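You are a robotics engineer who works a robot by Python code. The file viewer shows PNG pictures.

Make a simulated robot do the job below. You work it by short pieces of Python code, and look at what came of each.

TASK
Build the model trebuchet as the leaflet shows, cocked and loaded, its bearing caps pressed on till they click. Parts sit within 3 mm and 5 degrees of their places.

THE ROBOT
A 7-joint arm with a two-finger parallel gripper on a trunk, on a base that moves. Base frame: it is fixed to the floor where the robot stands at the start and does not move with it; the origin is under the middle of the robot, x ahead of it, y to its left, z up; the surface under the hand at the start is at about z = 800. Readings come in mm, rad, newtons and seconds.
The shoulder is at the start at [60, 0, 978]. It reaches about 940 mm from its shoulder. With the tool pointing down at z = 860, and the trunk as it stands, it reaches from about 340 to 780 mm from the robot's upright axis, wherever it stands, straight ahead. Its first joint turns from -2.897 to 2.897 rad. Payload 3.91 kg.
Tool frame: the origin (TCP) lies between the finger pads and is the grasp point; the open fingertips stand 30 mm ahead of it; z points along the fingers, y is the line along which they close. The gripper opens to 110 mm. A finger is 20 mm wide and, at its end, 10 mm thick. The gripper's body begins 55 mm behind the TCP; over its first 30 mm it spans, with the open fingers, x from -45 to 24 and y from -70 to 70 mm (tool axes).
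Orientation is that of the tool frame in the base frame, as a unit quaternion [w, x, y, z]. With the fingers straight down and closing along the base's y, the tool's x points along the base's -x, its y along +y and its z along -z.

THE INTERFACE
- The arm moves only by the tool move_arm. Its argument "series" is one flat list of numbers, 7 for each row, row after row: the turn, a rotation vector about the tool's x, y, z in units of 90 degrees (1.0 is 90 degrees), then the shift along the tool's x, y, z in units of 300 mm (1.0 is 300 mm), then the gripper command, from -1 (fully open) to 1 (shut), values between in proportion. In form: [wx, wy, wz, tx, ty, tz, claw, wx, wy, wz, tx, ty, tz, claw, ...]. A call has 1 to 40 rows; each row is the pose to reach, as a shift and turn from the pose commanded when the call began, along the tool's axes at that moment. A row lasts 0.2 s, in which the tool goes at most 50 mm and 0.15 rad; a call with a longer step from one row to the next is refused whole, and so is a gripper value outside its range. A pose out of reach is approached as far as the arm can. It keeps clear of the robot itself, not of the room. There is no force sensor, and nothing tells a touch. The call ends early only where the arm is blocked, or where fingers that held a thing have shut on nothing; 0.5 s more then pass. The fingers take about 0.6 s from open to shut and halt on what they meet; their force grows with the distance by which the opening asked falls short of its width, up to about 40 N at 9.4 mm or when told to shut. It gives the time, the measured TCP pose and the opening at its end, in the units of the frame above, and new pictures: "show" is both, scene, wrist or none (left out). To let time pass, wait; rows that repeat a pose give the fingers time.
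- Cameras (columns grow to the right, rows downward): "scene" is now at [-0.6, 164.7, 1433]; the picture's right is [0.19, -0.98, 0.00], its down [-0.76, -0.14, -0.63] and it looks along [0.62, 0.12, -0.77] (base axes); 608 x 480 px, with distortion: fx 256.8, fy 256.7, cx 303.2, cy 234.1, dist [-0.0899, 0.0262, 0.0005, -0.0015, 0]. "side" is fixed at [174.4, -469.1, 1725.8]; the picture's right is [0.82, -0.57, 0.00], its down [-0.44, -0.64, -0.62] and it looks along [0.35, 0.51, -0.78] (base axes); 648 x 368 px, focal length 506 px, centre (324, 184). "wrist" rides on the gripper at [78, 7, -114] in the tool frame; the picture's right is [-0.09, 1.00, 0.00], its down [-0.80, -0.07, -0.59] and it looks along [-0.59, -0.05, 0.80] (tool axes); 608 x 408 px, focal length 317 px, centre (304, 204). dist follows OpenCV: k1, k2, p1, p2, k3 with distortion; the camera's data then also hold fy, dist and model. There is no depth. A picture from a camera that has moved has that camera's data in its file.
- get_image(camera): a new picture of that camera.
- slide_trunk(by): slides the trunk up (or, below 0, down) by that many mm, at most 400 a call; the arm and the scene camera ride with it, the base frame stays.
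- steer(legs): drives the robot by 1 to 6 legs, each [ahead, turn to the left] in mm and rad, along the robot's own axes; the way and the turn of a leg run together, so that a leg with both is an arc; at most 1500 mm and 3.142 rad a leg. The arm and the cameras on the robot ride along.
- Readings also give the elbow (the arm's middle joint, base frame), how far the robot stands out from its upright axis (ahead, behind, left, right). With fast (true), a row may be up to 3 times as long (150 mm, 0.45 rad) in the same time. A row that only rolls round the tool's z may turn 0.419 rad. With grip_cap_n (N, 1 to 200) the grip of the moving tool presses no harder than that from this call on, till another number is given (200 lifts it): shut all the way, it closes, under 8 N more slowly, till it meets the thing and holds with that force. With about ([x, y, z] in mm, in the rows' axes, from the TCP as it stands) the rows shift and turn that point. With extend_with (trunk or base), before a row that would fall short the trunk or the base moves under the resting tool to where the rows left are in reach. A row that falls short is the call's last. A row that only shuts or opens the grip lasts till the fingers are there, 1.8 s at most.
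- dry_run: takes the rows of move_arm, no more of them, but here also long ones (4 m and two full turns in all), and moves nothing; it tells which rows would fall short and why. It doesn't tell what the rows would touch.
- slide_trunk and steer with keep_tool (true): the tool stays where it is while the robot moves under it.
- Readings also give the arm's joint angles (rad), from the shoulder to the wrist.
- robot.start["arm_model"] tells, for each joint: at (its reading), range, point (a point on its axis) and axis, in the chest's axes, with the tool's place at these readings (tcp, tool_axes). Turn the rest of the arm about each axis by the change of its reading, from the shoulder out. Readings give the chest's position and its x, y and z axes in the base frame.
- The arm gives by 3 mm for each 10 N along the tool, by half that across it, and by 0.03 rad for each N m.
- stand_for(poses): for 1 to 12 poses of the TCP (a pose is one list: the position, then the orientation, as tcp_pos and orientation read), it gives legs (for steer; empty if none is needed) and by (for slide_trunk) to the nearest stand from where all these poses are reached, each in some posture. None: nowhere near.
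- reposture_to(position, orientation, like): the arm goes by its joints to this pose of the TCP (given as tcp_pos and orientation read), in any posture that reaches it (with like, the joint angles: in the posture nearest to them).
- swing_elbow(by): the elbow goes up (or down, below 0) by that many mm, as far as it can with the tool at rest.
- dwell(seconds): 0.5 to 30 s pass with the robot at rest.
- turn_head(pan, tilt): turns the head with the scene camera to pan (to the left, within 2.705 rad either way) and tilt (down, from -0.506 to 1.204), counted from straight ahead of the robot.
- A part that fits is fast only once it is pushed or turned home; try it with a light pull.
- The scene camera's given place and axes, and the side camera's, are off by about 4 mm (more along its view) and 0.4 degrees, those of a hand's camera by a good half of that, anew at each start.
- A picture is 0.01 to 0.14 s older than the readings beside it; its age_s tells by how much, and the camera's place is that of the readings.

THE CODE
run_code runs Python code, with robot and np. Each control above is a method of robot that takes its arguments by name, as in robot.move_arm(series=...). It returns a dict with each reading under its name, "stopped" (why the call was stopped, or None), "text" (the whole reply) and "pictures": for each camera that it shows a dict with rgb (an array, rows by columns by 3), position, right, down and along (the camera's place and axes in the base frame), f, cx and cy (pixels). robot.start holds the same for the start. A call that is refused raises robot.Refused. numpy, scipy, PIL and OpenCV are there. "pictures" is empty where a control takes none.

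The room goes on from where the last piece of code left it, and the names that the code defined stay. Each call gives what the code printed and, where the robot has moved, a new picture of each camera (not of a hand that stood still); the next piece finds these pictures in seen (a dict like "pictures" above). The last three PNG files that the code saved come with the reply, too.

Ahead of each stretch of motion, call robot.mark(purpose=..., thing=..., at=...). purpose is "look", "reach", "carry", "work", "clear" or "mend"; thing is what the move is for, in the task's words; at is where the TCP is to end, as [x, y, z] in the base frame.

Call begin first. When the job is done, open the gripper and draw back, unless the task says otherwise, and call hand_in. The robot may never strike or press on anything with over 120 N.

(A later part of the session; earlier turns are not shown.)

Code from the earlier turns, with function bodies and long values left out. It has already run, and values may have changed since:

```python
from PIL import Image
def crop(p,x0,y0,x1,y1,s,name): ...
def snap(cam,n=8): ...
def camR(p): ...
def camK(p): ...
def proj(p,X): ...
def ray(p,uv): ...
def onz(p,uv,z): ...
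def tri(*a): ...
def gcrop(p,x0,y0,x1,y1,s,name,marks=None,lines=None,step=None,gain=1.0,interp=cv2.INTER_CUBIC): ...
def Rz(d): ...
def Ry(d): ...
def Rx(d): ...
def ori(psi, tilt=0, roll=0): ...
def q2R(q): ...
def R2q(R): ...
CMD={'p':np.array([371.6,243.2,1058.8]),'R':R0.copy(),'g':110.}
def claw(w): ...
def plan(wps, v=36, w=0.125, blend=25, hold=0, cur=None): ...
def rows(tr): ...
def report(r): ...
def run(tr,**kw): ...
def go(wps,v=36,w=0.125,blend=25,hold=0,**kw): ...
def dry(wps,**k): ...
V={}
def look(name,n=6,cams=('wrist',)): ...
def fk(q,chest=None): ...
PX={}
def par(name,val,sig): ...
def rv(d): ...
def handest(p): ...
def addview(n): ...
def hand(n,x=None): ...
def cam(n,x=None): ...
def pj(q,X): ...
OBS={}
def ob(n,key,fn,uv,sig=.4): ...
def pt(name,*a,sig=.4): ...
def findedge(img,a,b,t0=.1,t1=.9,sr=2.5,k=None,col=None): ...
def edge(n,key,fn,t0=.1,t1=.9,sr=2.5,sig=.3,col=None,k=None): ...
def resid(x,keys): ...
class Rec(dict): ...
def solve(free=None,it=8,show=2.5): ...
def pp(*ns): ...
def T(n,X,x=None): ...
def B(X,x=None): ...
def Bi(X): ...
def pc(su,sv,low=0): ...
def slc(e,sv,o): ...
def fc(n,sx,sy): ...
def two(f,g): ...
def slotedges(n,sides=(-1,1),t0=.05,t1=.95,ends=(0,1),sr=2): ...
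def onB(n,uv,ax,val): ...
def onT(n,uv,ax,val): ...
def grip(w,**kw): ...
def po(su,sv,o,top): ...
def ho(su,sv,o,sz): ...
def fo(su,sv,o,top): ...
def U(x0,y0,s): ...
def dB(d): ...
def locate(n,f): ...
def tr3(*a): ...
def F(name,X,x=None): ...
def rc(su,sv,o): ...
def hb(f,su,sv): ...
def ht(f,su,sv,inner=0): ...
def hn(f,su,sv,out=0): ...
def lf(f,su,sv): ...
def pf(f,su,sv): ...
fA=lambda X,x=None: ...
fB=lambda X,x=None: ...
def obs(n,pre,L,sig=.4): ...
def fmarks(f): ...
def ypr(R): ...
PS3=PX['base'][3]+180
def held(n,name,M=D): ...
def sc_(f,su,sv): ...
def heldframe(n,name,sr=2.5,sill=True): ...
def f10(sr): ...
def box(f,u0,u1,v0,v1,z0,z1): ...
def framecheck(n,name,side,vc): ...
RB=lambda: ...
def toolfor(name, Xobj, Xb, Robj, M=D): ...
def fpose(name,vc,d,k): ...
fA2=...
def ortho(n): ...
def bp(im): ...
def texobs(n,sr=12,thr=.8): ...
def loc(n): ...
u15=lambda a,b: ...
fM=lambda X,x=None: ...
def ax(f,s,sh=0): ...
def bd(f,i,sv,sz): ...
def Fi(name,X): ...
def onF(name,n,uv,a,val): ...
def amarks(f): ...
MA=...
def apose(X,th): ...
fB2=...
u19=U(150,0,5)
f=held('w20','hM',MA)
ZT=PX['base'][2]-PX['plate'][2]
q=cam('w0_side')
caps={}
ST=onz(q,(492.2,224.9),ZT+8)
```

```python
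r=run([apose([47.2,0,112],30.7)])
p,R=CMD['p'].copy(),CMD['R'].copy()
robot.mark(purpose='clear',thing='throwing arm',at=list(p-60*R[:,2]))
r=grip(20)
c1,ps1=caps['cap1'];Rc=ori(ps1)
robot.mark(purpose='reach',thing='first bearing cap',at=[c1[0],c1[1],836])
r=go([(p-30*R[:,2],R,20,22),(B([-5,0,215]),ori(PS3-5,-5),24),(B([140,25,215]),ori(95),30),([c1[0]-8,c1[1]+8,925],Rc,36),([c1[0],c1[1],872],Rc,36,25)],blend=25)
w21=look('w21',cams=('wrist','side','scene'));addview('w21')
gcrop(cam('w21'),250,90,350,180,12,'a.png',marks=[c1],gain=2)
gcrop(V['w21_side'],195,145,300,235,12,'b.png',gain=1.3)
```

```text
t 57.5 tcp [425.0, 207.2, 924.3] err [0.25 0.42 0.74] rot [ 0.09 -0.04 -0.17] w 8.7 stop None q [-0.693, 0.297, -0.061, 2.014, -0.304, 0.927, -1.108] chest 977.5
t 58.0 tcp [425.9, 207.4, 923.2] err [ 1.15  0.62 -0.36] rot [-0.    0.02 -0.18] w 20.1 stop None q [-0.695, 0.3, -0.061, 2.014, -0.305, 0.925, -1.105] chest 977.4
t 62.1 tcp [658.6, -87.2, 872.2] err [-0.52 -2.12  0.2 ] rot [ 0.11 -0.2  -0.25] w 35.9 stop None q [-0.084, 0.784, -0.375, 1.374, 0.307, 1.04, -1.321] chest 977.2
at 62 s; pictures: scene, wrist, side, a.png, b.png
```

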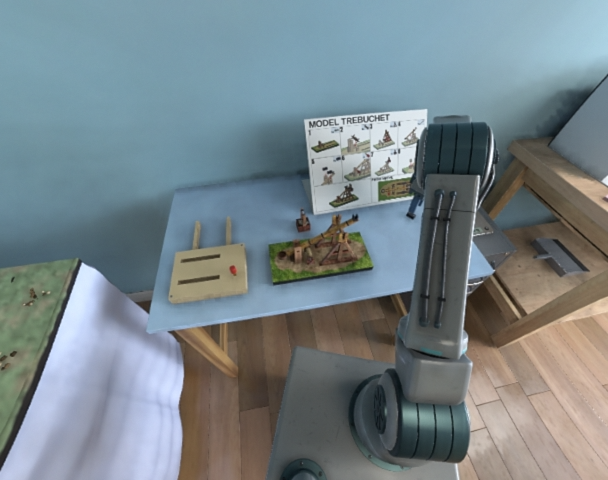

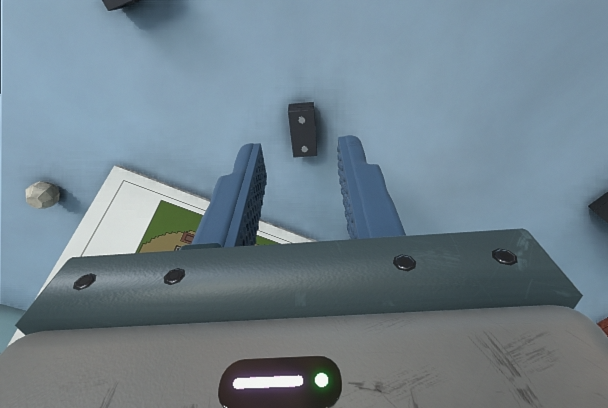

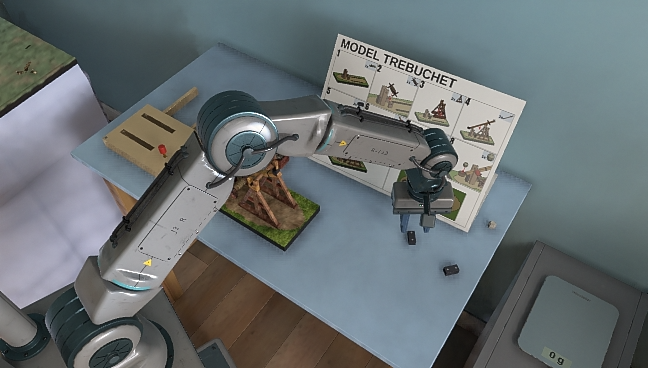

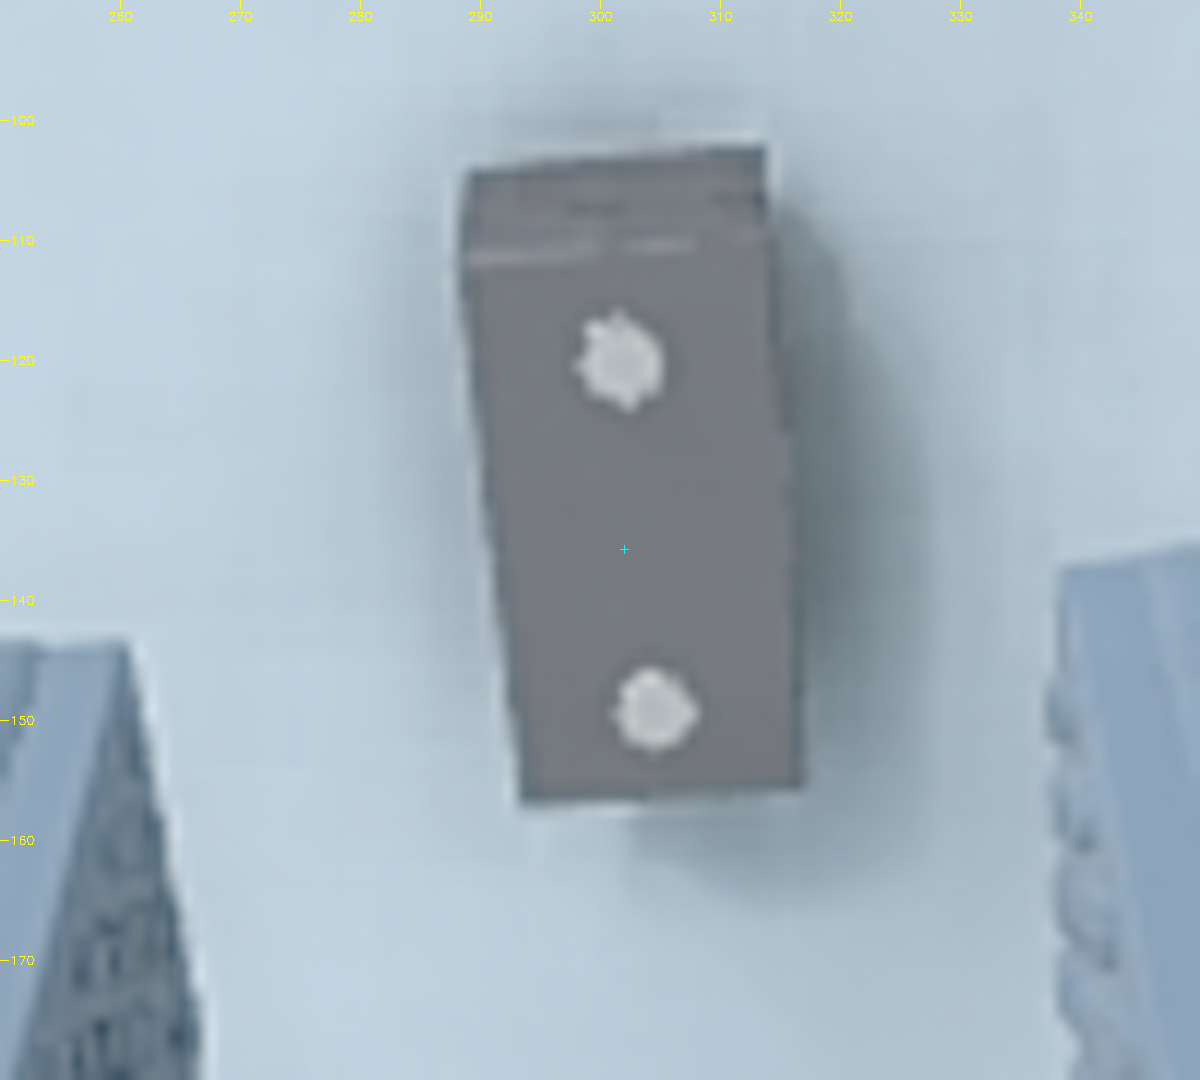

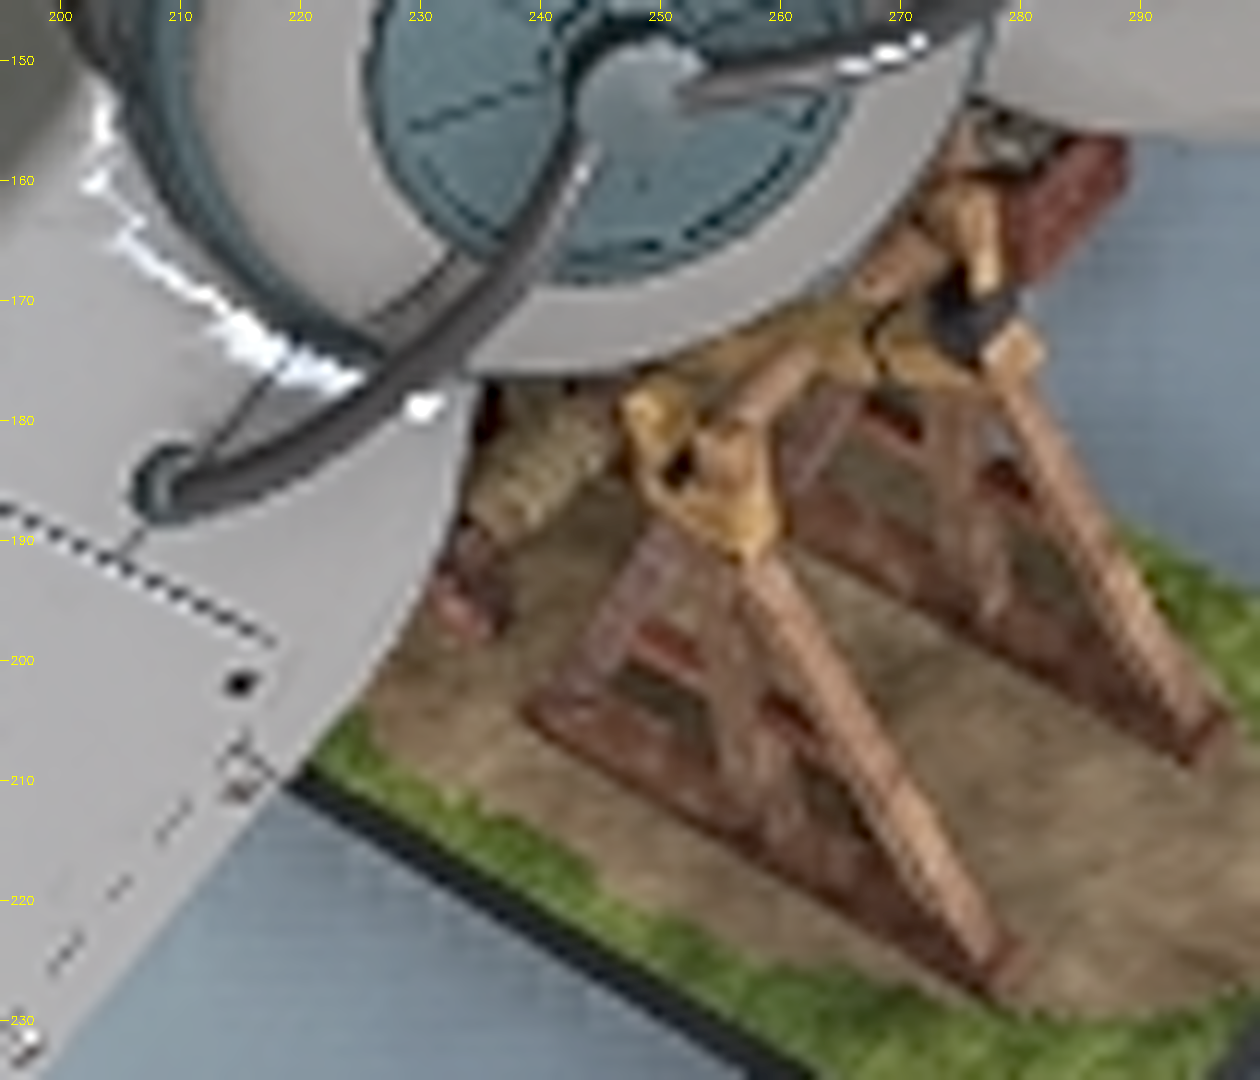

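```python
u21=U(250,90,12)
par('c1',[c1[0],c1[1],ZT,ps1+180],np.array([3,3,.3,5]));par('cap',[13.5,7,11,8.7],3)
fC1=lambda X,x=None:F('c1',X,x)
def cc(f,su,sv,top): return lambda x:f([su*x['cap'][0],sv*x['cap'][1],top*x['cap'][2]],x)
def cs(f,su): return lambda x:f([su*x['cap'][3],0,x['cap'][2]+.1],x)
obs('w21','c1',[(cc(fC1,1,1,0),u21(467,170)),(cc(fC1,1,-1,0),u21(767,143)),(cc(fC1,1,1,1),u21(458,263)),(cc(fC1,1,-1,1),u21(774,240)),(cc(fC1,-1,1,1),u21(520,806)),(cc(fC1,-1,-1,1),u21(806,789)),(cs(fC1,1),u21(621,361)),(cs(fC1,-1),u21(655,709))],.3)
solve(['c1','cap']);pp('c1','cap')
print(onz(cam('w21'),(42.5,194.5),ZT+8),tr3(('w21',(42.5,194.5)),('w0_side',(492.2,224.9))))
gcrop(w21,10,165,80,225,12,'a.png');gcrop(w21,85,0,165,40,12,'b.png',gain=2)
```

```text
rms 0.41
c1 [657.74 -85.59 802.35 235.35] +- [0.15 0.18 0.3  0.26]
cap [13.85  7.13 12.49  8.83] +- [0.12 0.07 0.44 0.13]
[ 819.67 -160.38  810.35] (array([ 825.5 , -160.4 ,  806.23]), [array([0., 1.]), array([-0. ,  0.3])])
at 62 s; pictures: a.png, b.png
```

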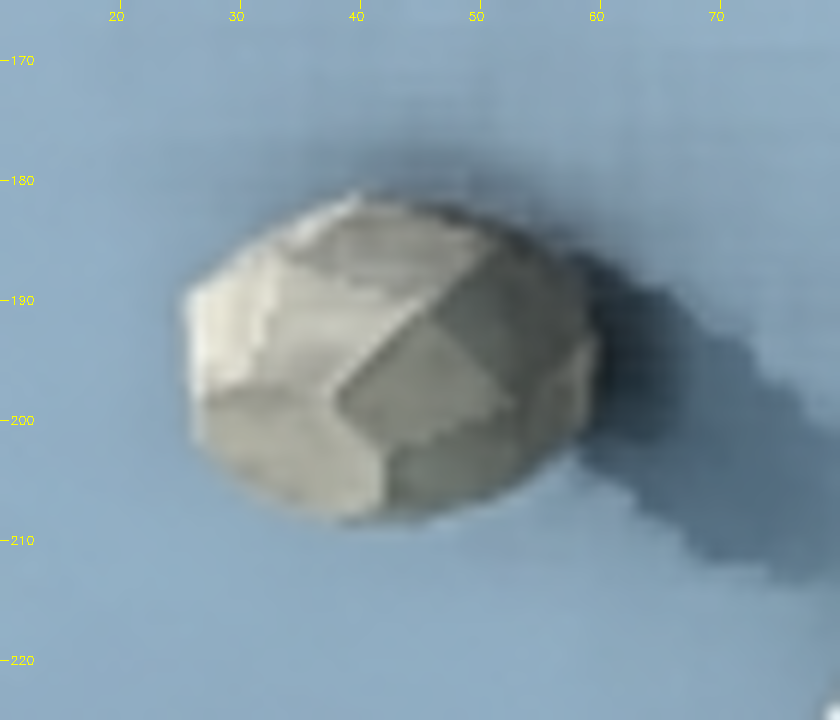

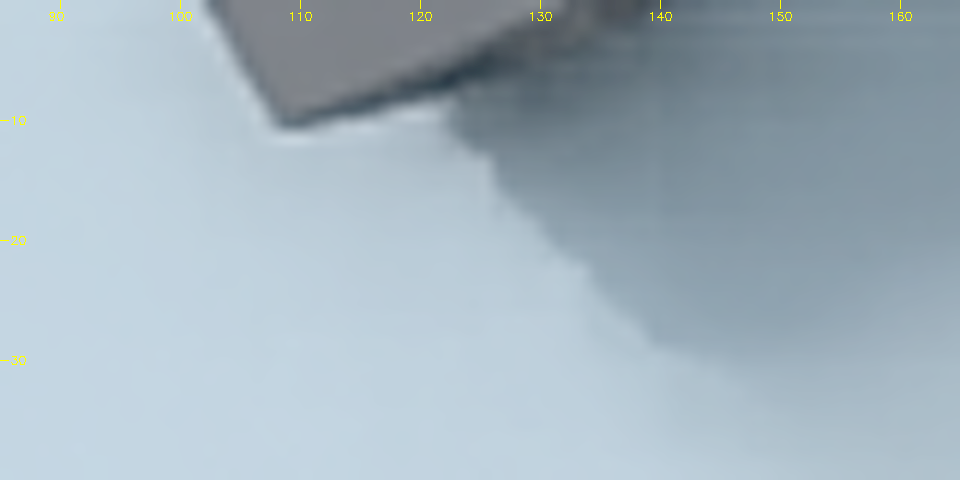

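```python
Rc=ori(PX['c1'][3]-180+.1);g=PX['c1'][:3]+[0,.5,33]
r=go([(g+[0,0,12],Rc,28,16),(g,Rc,26,8)],blend=5)
w22=look('w22');addview('w22')
t,R=hand('w22');print(R.T@(PX['c1'][:3]-t))
def cmarks(f): return [g_(PX) for g_ in[cc(f,1,1,0),cc(f,1,-1,0),cc(f,1,1,1),cc(f,1,-1,1),cc(f,-1,1,1),cc(f,-1,-1,1),cs(f,1),cs(f,-1)]]
def blob(n,uv,r=7):
    im=V[n]['rgbf'].mean(2)
    for _ in range(3):
        yy,xx=np.mgrid[:im.shape[0],:im.shape[1]]+.5;m=(xx-uv[0])**2+(yy-uv[1])**2<r*r;lo,hi=np.percentile(im[m],[15,85]);w=np.clip((im-lo)/(hi-lo)*2-.5,0,1)*m;uv=np.array([(w*xx).sum(),(w*yy).sum()])/w.sum()
    return uv
def capobs(n,f,sides=True,sr=3):
    for s in(-1,1): ob(n,f'cs{s}',cs(f,s),blob(n,pj(cam(n),cs(f,s)(PX))[0]),.2)
    edge(n,'cb',two(cc(f,1,1,0),cc(f,1,-1,0)),.15,.85,sr);edge(n,'ct',two(cc(f,-1,1,1),cc(f,-1,-1,1)),.2,.8,sr)
    if sides:
        for s in(-1,1): edge(n,f'cside{s}',two(cc(f,1,s,1),cc(f,-1,s,1)),.1,.9,sr)
capobs('w22',fC1);solve(['c1','cap','h_w21','h_w22']);pp('c1','cap','h_w22')
t,R=hand('w22');o=R.T@(PX['c1'][:3]-t);print(o)
a=gcrop(cam('w22'),255,115,345,215,8,None,marks=cmarks(fC1),gain=1.7)
if abs(o[0])<2 and abs(o[1])<2 and 31<o[2]<34.5:
    r=grip(0)
    par('hC1',[o[0],0,o[2],0,0,0],np.array([.5,.3,.4,.3,.3,.3]))
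    def cpose(name,X,Ro=np.eye(3)): p,R=toolfor(name,[0,0,0],X,Ro);return (p,R,0)
    if 11<r['gripper_width']<15:
        robot.mark(purpose='carry',thing='first bearing cap',at=list(cpose('hC1',[47,31,117])[0]))
        r=go([(CMD['p']+[0,0,35],None,0,20),(B([230,75,170]),ori(85),0),cpose('hC1',[110,38,178]),cpose('hC1',[50,31,165]),cpose('hC1',[47,31,134])+(12,)],blend=25)
        w23=look('w23',cams=('wrist','side','scene'));addview('w23');loc('w23')
        gcrop(cam('w23'),240,60,460,220,6,'b.png',marks=cmarks(held('w23','hC1'))+fmarks(fA2)+fmarks(fB2),gain=1.5)
Image.fromarray(a).save('a.png')
```

```text
t 63.3 tcp [657.2, -84.9, 835.3] err [-0.54  0.19 -0.05] rot [ 0.05 -0.1  -0.16] w 27.6 stop None q [-0.079, 0.826, -0.356, 1.407, 0.318, 0.963, -1.319] chest 977.2
[ 0.69 -0.84 32.7 ]
rms 1.25
c1 [657.98 -85.88 802.35 235.51] +- [0.29 0.3  0.3  0.2 ]
cap [13.81  7.06 12.75  8.85] +- [0.1  0.05 0.29 0.07]
h_w22 [-0.27  0.2   0.02  0.    0.   -0.01] +- [0.26 0.26 0.31 0.07 0.07 0.07]
[ 0.8  -1.53 32.72]
t 63.9 tcp [657.5, -85.1, 835.5] err [-0.24 -0.01  0.15] rot [ 0.11 -0.2  -0.01] w 13.8 stop None q [-0.077, 0.826, -0.354, 1.407, 0.318, 0.963, -1.321] chest 977.2
t 67.5 tcp [474.5, 166.5, 987.3] err [0.96 0.18 0.14] rot [-0.13 -0.19 -0.22] w 13.8 stop None q [-0.473, 0.237, -0.103, 1.871, 0.024, 1.033, -1.569] chest 977.3
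w23 tex 175 of 177 shift [0.37 0.  ] sd [0.21 0.18]
rms 0.22
w23 tex 193 of 196 shift [-0.03 -0.03] sd [0.19 0.17]
rms 0.2
w23 h [-0.17  0.33  0.07 -0.01 -0.   -0.03] hand-cmd [-0.1   0.36  0.01] [ 0.1  -0.18 -0.28]
at 68 s; pictures: scene, wrist, side, b.png, a.png
```

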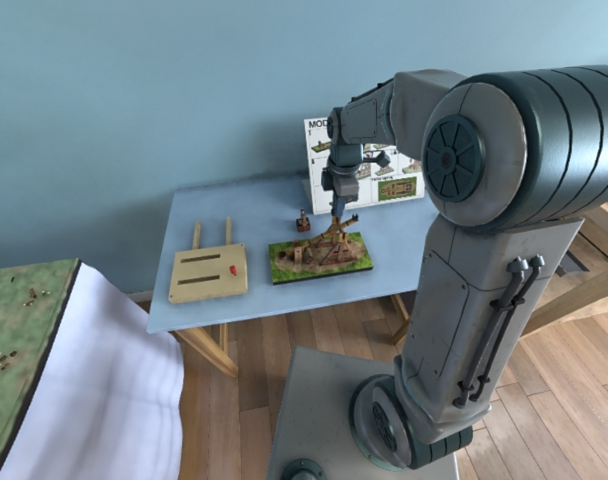

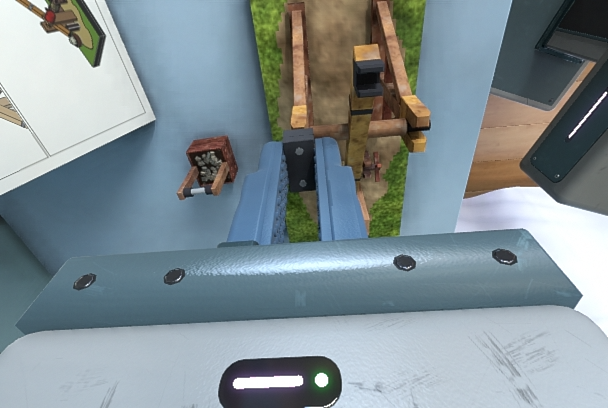

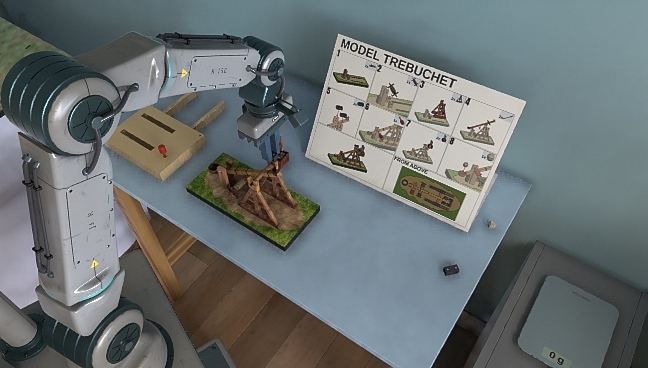

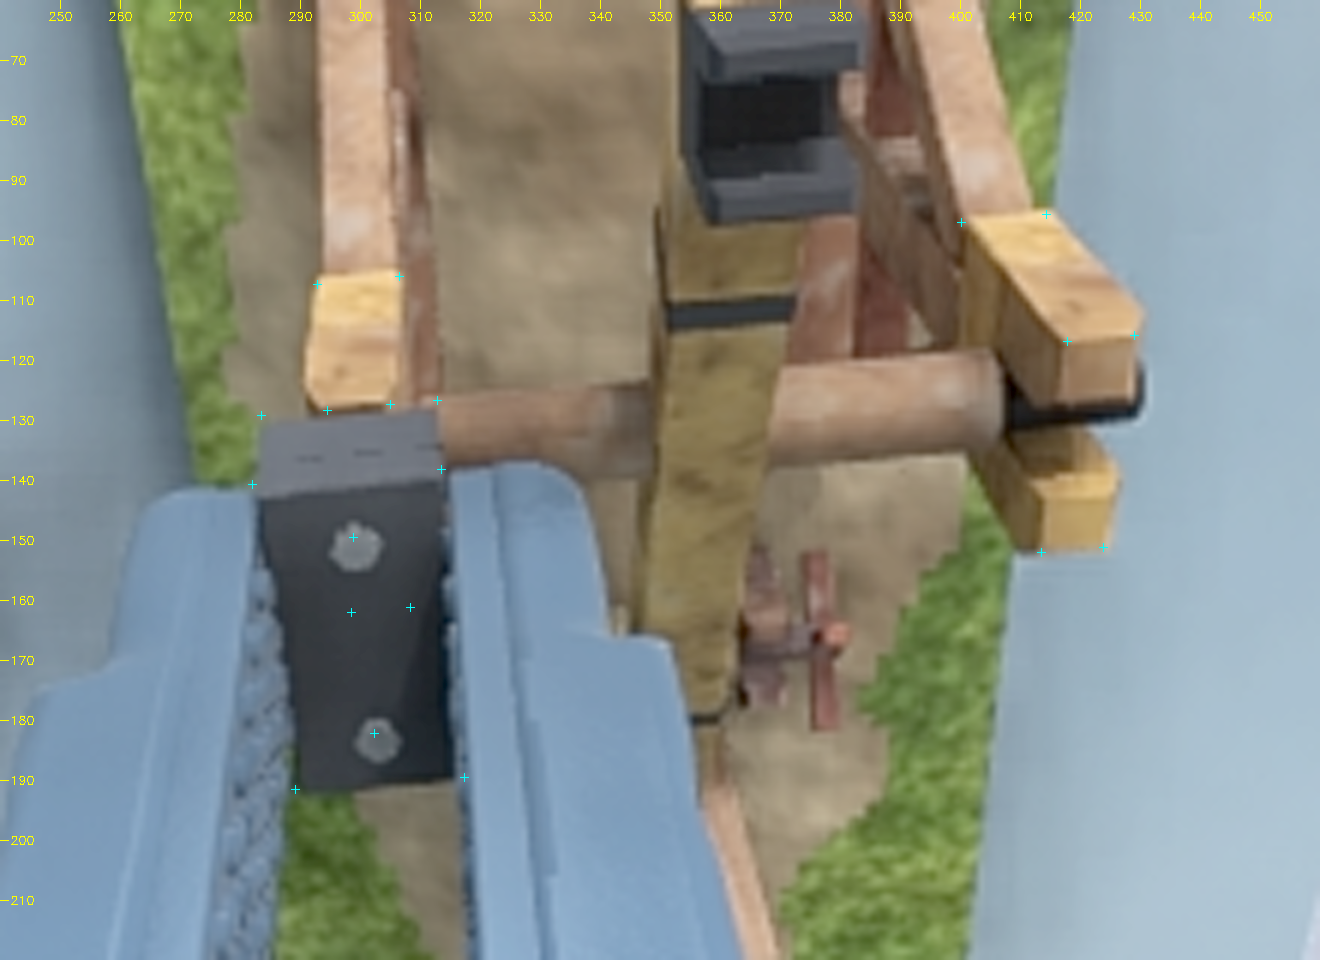

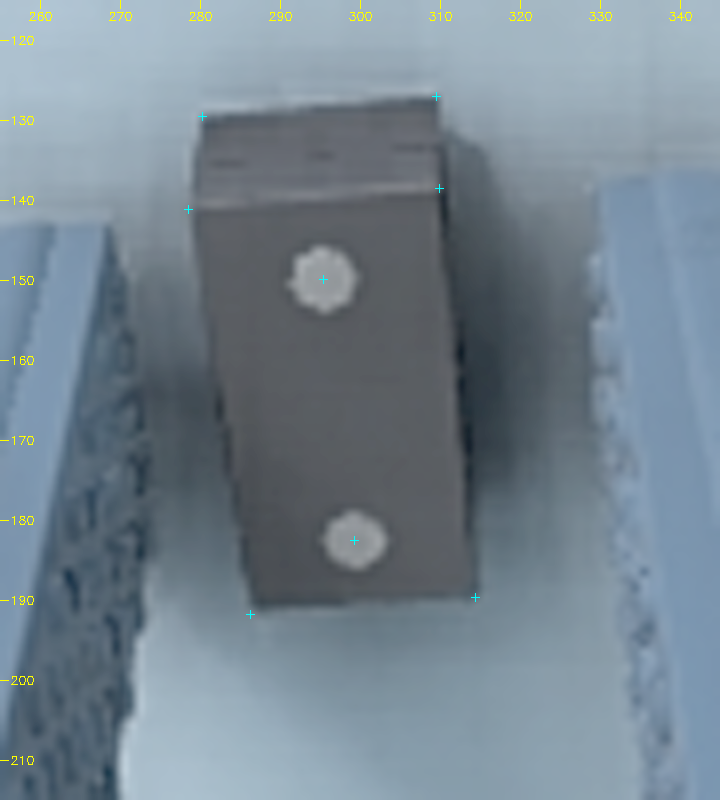

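```python
f=held('w23','hC1');capobs('w23',f,sides=False);solve(['hC1']);capobs('w23',f,sides=False,sr=1.5);solve(['hC1']);pp('hC1')
print('cap',Bi(f([[0,0,0],[13.8,0,0],[-13.8,0,0]])))
for k in[('w7','fA9'),('w7','fB2'),('w6','fA2'),('w6','fB5'),('w17','fA22')]: OBS.pop(k,None)
u23=U(240,60,6);u20=U(150,0,5)
obs('w23','fA2',[(hb(fA2,1,1),u23(319,277)),(hb(fA2,1,-1),u23(401,268)),(ht(fA2,1,1),u23(324,407)),(ht(fA2,1,-1),u23(386,402))],.4)
obs('w23','fB2',[(hb(fB2,1,1),u23(967,217)),(hb(fB2,1,-1),u23(1052,208)),(ht(fB2,1,1),u23(1071,341)),(ht(fB2,1,-1),u23(1136,335)),(ht(fB2,1,1,1),u23(1064,402)),(ht(fB2,1,-1,1),u23(1129,397)),(ht(fB2,-1,1,1),u23(1049,500)),(ht(fB2,-1,-1,1),u23(1111,496)),(ht(fB2,-1,1),u23(1044,552)),(ht(fB2,-1,-1),u23(1105,549))],.4)
obs('w20','fA2',[(ht(fA2,1,1),u20(66,58)),(ht(fA2,1,-1),u20(172,47)),(ht(fA2,1,1,1),u20(86,157)),(ht(fA2,1,-1,1),u20(184,149)),(ht(fA2,-1,1,1),u20(122,329)),(ht(fA2,-1,-1,1),u20(216,320)),(ht(fA2,-1,1),u20(139,418)),(ht(fA2,-1,-1),u20(231,410))],.5)
obs('w20','fB2',[(ht(fB2,1,1,1),u20(1115,58)),(ht(fB2,1,-1,1),u20(1218,49)),(ht(fB2,-1,1,1),u20(1114,235)),(ht(fB2,-1,-1,1),u20(1214,226)),(ht(fB2,-1,1),u20(1114,326)),(ht(fB2,-1,-1),u20(1212,319))],.5)
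solve(['fA2','fB2','head','h_w20','h_w23','h_w17'],show=3);pp('fA2','fB2','head');print(Bi(PX['fA2'][:3]),Bi(PX['fB2'][:3]))
print('cap',Bi(f([[0,0,0],[13.8,0,0],[-13.8,0,0]])))
gcrop(cam('w20'),150,0,230,95,12,'a.png',marks=[ht(fA2,a,b,c)(PX) for a in(-1,1) for b in(-1,1) for c in(0,1)])
gcrop(cam('w23'),335,35,400,125,13,'b.png',gain=1.8)
```

```text
rms 3.05
  big ('w23', 'cs1') [-0.11 -1.01]
  big ('w23', 'cb') [-1.46 -1.12 -0.94]
rms 2.96
  big ('w23', 'cs1') [-0.13 -0.74]
  big ('w23', 'cb') [-1.54 -1.34 -1.1 ]
hC1 [ 0.62  0.18 32.17  0.06  0.23  0.1 ] +- [0.21 0.09 0.33 0.29 0.28 0.25]
cap [[ 46.83  31.23 134.56]
 [ 60.63  31.14 134.66]
 [ 33.03  31.33 134.47]]
rms 0.57
  big ('w23', 'cb') [-1.54 -1.34 -1.1 ]
  big ('w20', 'fA21') [-2.47  0.95]
fA2 [473.82 165.06 945.19 -69.18   0.98  -0.06] +- [0.12 0.14 0.23 0.17 0.26 0.09]
fB2 [416.06 143.15 945.05 -69.28  -0.8   -0.06] +- [0.14 0.12 0.22 0.18 0.3  0.1 ]
head [ 9.8   4.06 31.38  2.81  4.55  3.15 14.29] +- [0.03 0.02 0.11 0.03 0.03 0.13 0.23]
[ 47.48  30.81 124.75] [ 47.41 -30.96 124.61]
cap [[ 46.73  31.24 134.3 ]
 [ 60.53  31.15 134.39]
 [ 32.93  31.33 134.2 ]]
at 68 s; pictures: a.png, b.png
```

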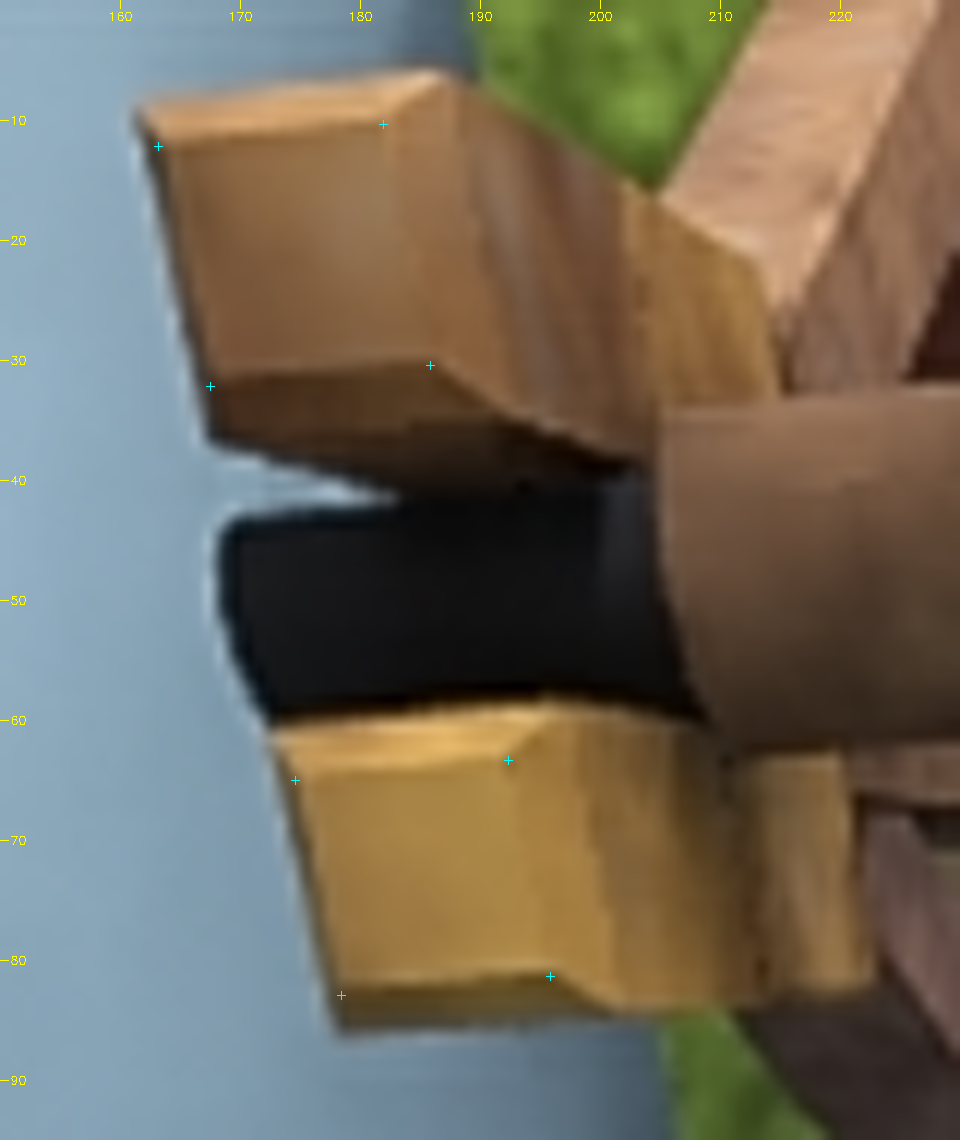

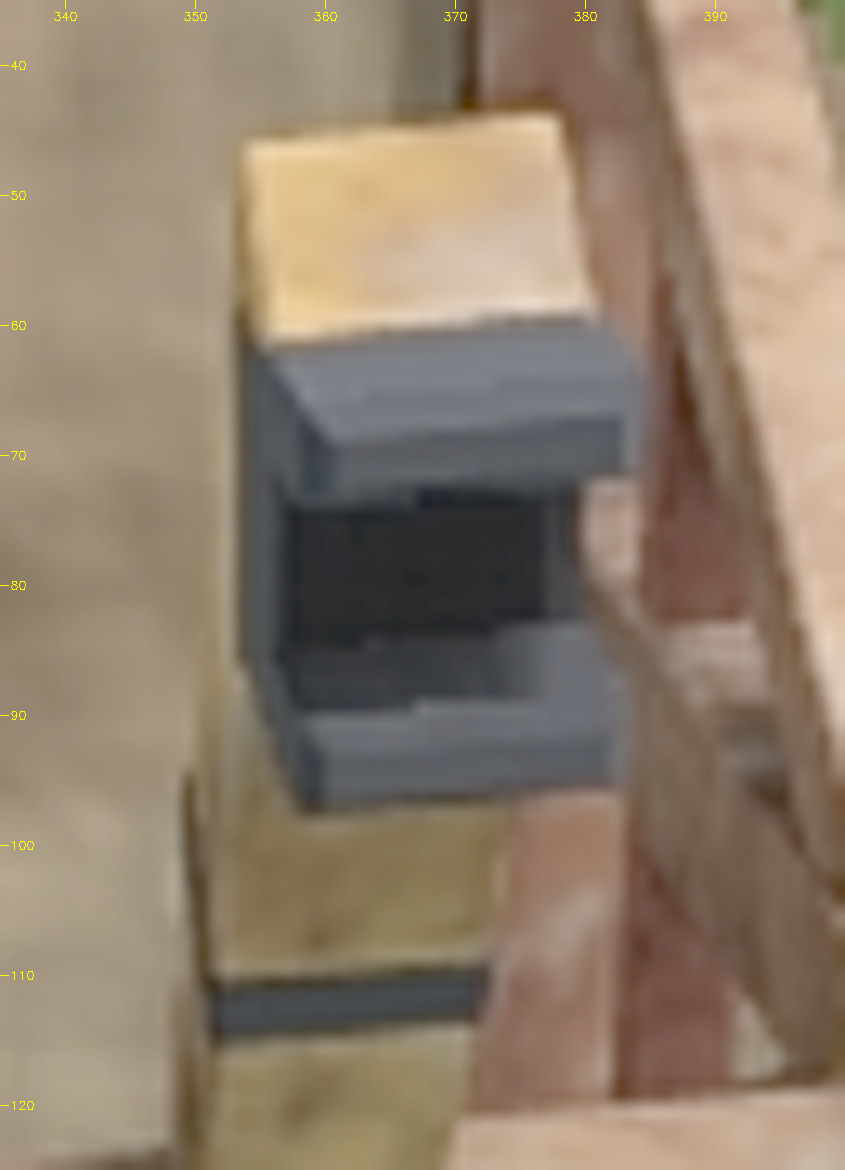

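```python
g=CMD['p']+dB([.6,-.25,-14])
r=go([(g+[0,0,6],None,0,5),(g,None,0,3)],blend=2)
def capcheck(n,name,sr=3):
    look(n);addview(n);loc(n);nm=name+n;par(nm,PX[name],np.array([.4,.3,1.5,.5,2,.5]));f=held(n,nm);capobs(n,f,False,sr);solve([nm],show=9);capobs(n,f,False,1.5);solve([nm]);pp(nm)
    print('cap',Bi(f([[0,0,0],[13.8,0,0],[-13.8,0,0]])))
    gcrop(cam(n),240,70,460,230,6,'a.png',marks=cmarks(f)+fmarks(fA2)[:2]+fmarks(fB2)[:2],gain=1.5)
capcheck('w24','hC1')
```

```text
t 68.9 tcp [473.6, 166.8, 973.6] err [0.08 1.13 0.44] rot [-0.22 -0.12 -0.22] w 13.8 stop None q [-0.469, 0.251, -0.101, 1.892, 0.024, 0.997, -1.571] chest 977.3
w24 tex 165 of 168 shift [-0.86  0.47] sd [0.22 0.15]
rms 0.19
w24 tex 178 of 178 shift [-0.   -0.01] sd [0.14 0.17]
rms 0.21
w24 h [-0.3  -0.52 -0.3  -0.07 -0.01  0.01] hand-cmd [-0.11  0.41  0.72] [ 0.08 -0.28 -0.29]
rms 0.55
rms 0.55
hC1w24 [ 0.34  0.15 32.51  0.1   1.05  0.21] +- [0.25 0.12 0.42 0.47 0.54 0.32]
cap [[ 47.18  31.05 120.93]
 [ 60.98  30.93 121.25]
 [ 33.39  31.17 120.61]]
at 69 s; pictures: scene, wrist, side, a.png
```

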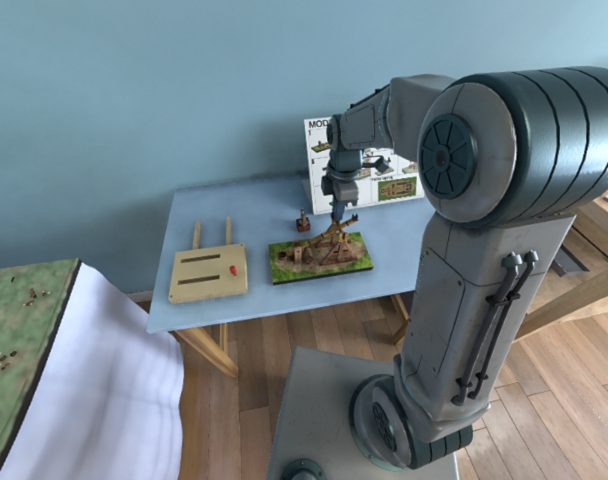

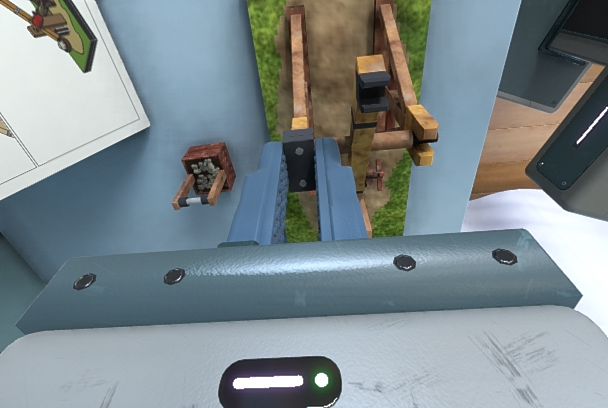

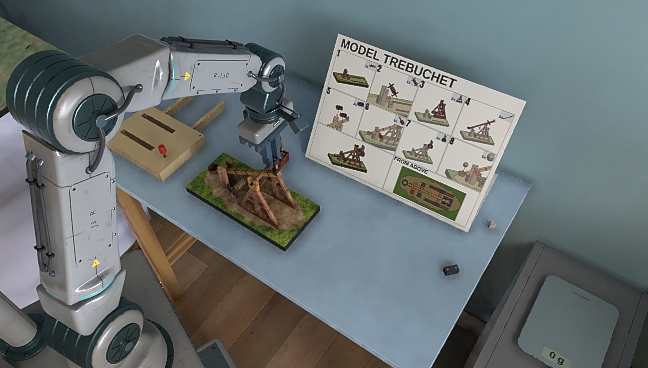

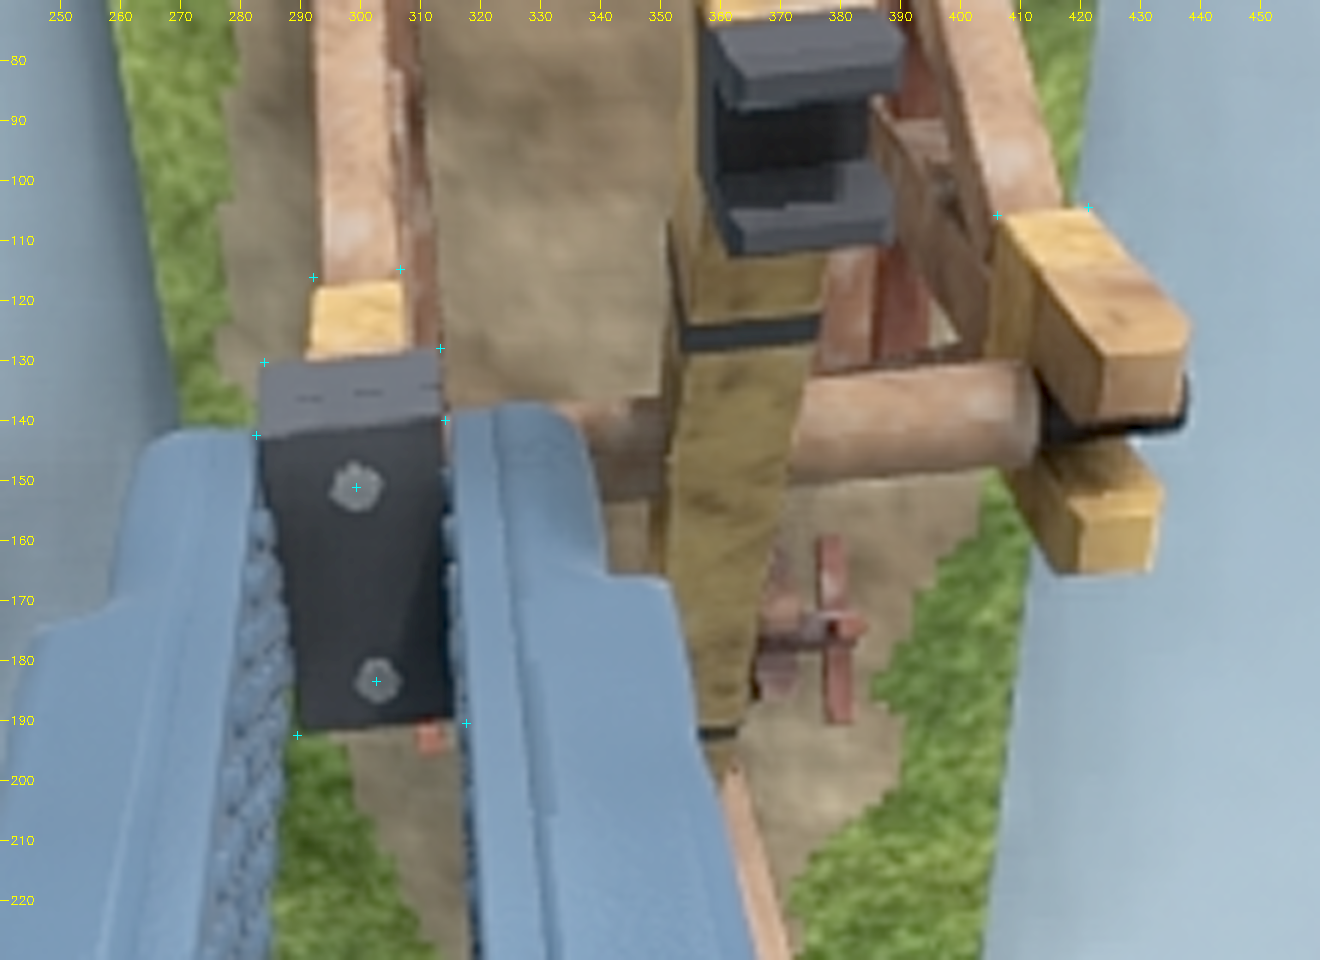

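```python
p0=CMD['p'].copy()
robot.mark(purpose='work',thing='first bearing cap',at=list(p0-[0,0,5]))
r=go([(p0+dB([.2,-.1,-7.5]),None,0,3)]);capcheck('w25','hC1')
e=r['tcp_pos'][2]-CMD['p'][2]
r=go([(CMD['p']+[0,0,-np.clip(10-e,2,9)],None,0,3)]);capcheck('w26','hC1')
```

```text
t 69.8 tcp [472.8, 163.0, 972.4] err [-0.7  -2.45  6.74] rot [-0.04 -0.25 -0.31] w 13.8 stop None q [-0.466, 0.251, -0.101, 1.899, 0.028, 0.99, -1.576] chest 978.5
w25 tex 156 of 156 shift [ 0.42 -0.03] sd [0.15 0.16]
rms 0.19
w25 tex 177 of 181 shift [ 0.   -0.02] sd [0.14 0.17]
rms 0.2
w25 h [-0.08  0.34  0.21 -0.   -0.02  0.02] hand-cmd [ 0.87 -1.03  6.8 ] [ 0.22 -0.08 -0.3 ]
rms 0.52
rms 0.52
hC1w25 [ 0.35  0.15 32.48  0.09  1.    0.3 ] +- [0.24 0.12 0.42 0.47 0.53 0.32]
cap [[ 48.26  29.59 119.54]
 [ 62.05  29.44 119.8 ]
 [ 34.46  29.73 119.28]]
t 70.6 tcp [474.0, 165.3, 972.0] err [ 0.5  -0.15  9.6 ] rot [ 0.06 -0.32 -0.31] w 13.8 stop None q [-0.466, 0.255, -0.099, 1.895, 0.028, 0.99, -1.578] chest 978.4
w26 tex 156 of 157 shift [-1.15  0.54] sd [0.18 0.14]
rms 0.2
w26 tex 179 of 185 shift [-0.02 -0.03] sd [0.15 0.17]
rms 0.21
w26 h [-0.17 -0.96 -0.02 -0.08 -0.01  0.01] hand-cmd [ 0.8  -0.07  9.97] [ 0.21 -0.12 -0.23]
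rms 0.54
rms 0.54
hC1w26 [ 0.35  0.14 32.41  0.08  1.02  0.13] +- [0.25 0.12 0.42 0.47 0.54 0.32]
cap [[ 48.22  30.56 119.51]
 [ 62.02  30.48 119.78]
 [ 34.43  30.65 119.23]]
at 71 s; pictures: scene, wrist, side, a.png
```

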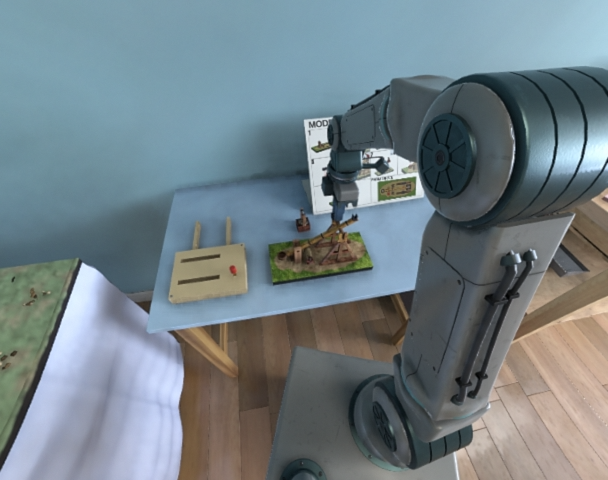

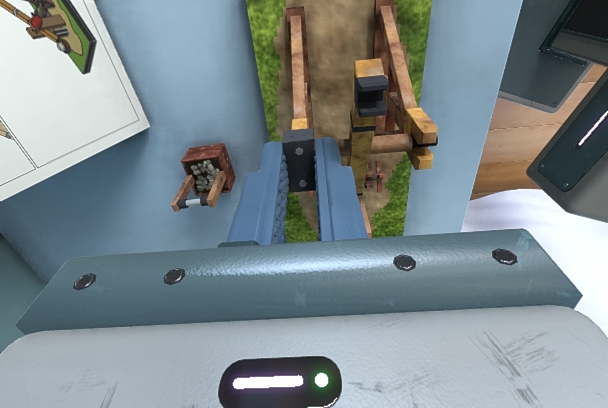

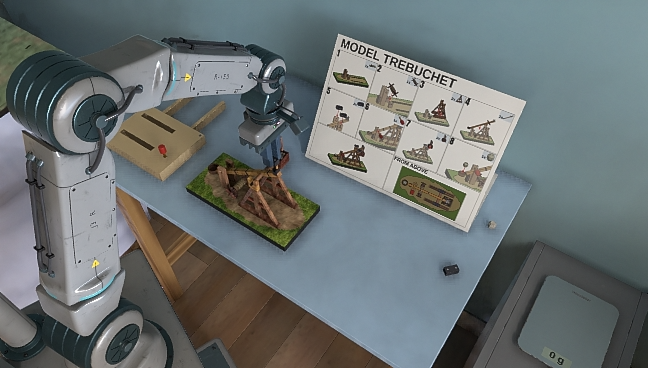

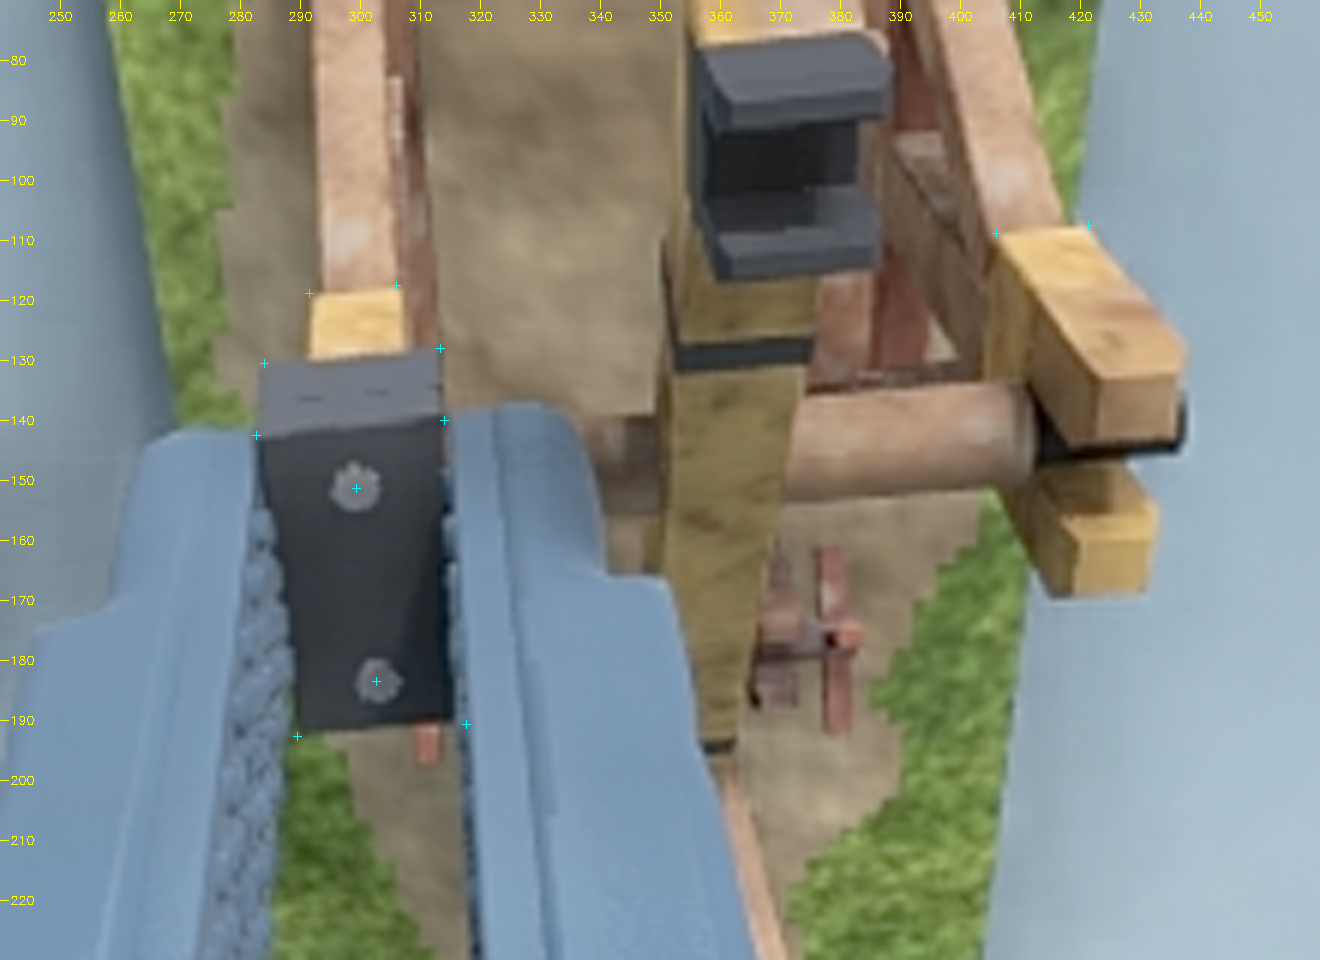

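```python
p1=CMD['p'].copy()
r=go([(p1+dB([0,0,13]),None,0,5)]);capcheck('w27','hC1')
a=[gcrop(V[n],275,0,325,200,6,None,gain=1.4) for n in('w24','w25','w26','w27')];Image.fromarray(np.hstack(a)).save('b.png')
```

```text
t 71.8 tcp [473.2, 164.5, 976.2] err [-0.3  -0.95  0.8 ] rot [-0.41  0.01 -0.38] w 13.8 stop None q [-0.466, 0.248, -0.098, 1.89, 0.023, 1.007, -1.571] chest 978.3
w27 tex 176 of 177 shift [ 0.73 -0.03] sd [0.18 0.16]
rms 0.18
w27 tex 187 of 188 shift [-0.01 -0.02] sd [0.16 0.17]
rms 0.22
w27 h [-0.24  0.71 -0.1   0.03 -0.01  0.04] hand-cmd [-0.29 -0.59  0.82] [-0.1  -0.27 -0.25]
rms 0.56
rms 0.56
hC1w27 [ 0.34  0.15 32.43  0.06  1.01  0.13] +- [0.24 0.12 0.42 0.47 0.54 0.32]
cap [[ 47.2   29.86 123.35]
 [ 61.    29.77 123.65]
 [ 33.41  29.95 123.04]]
at 72 s; pictures: scene, wrist, side, a.png, b.png
```

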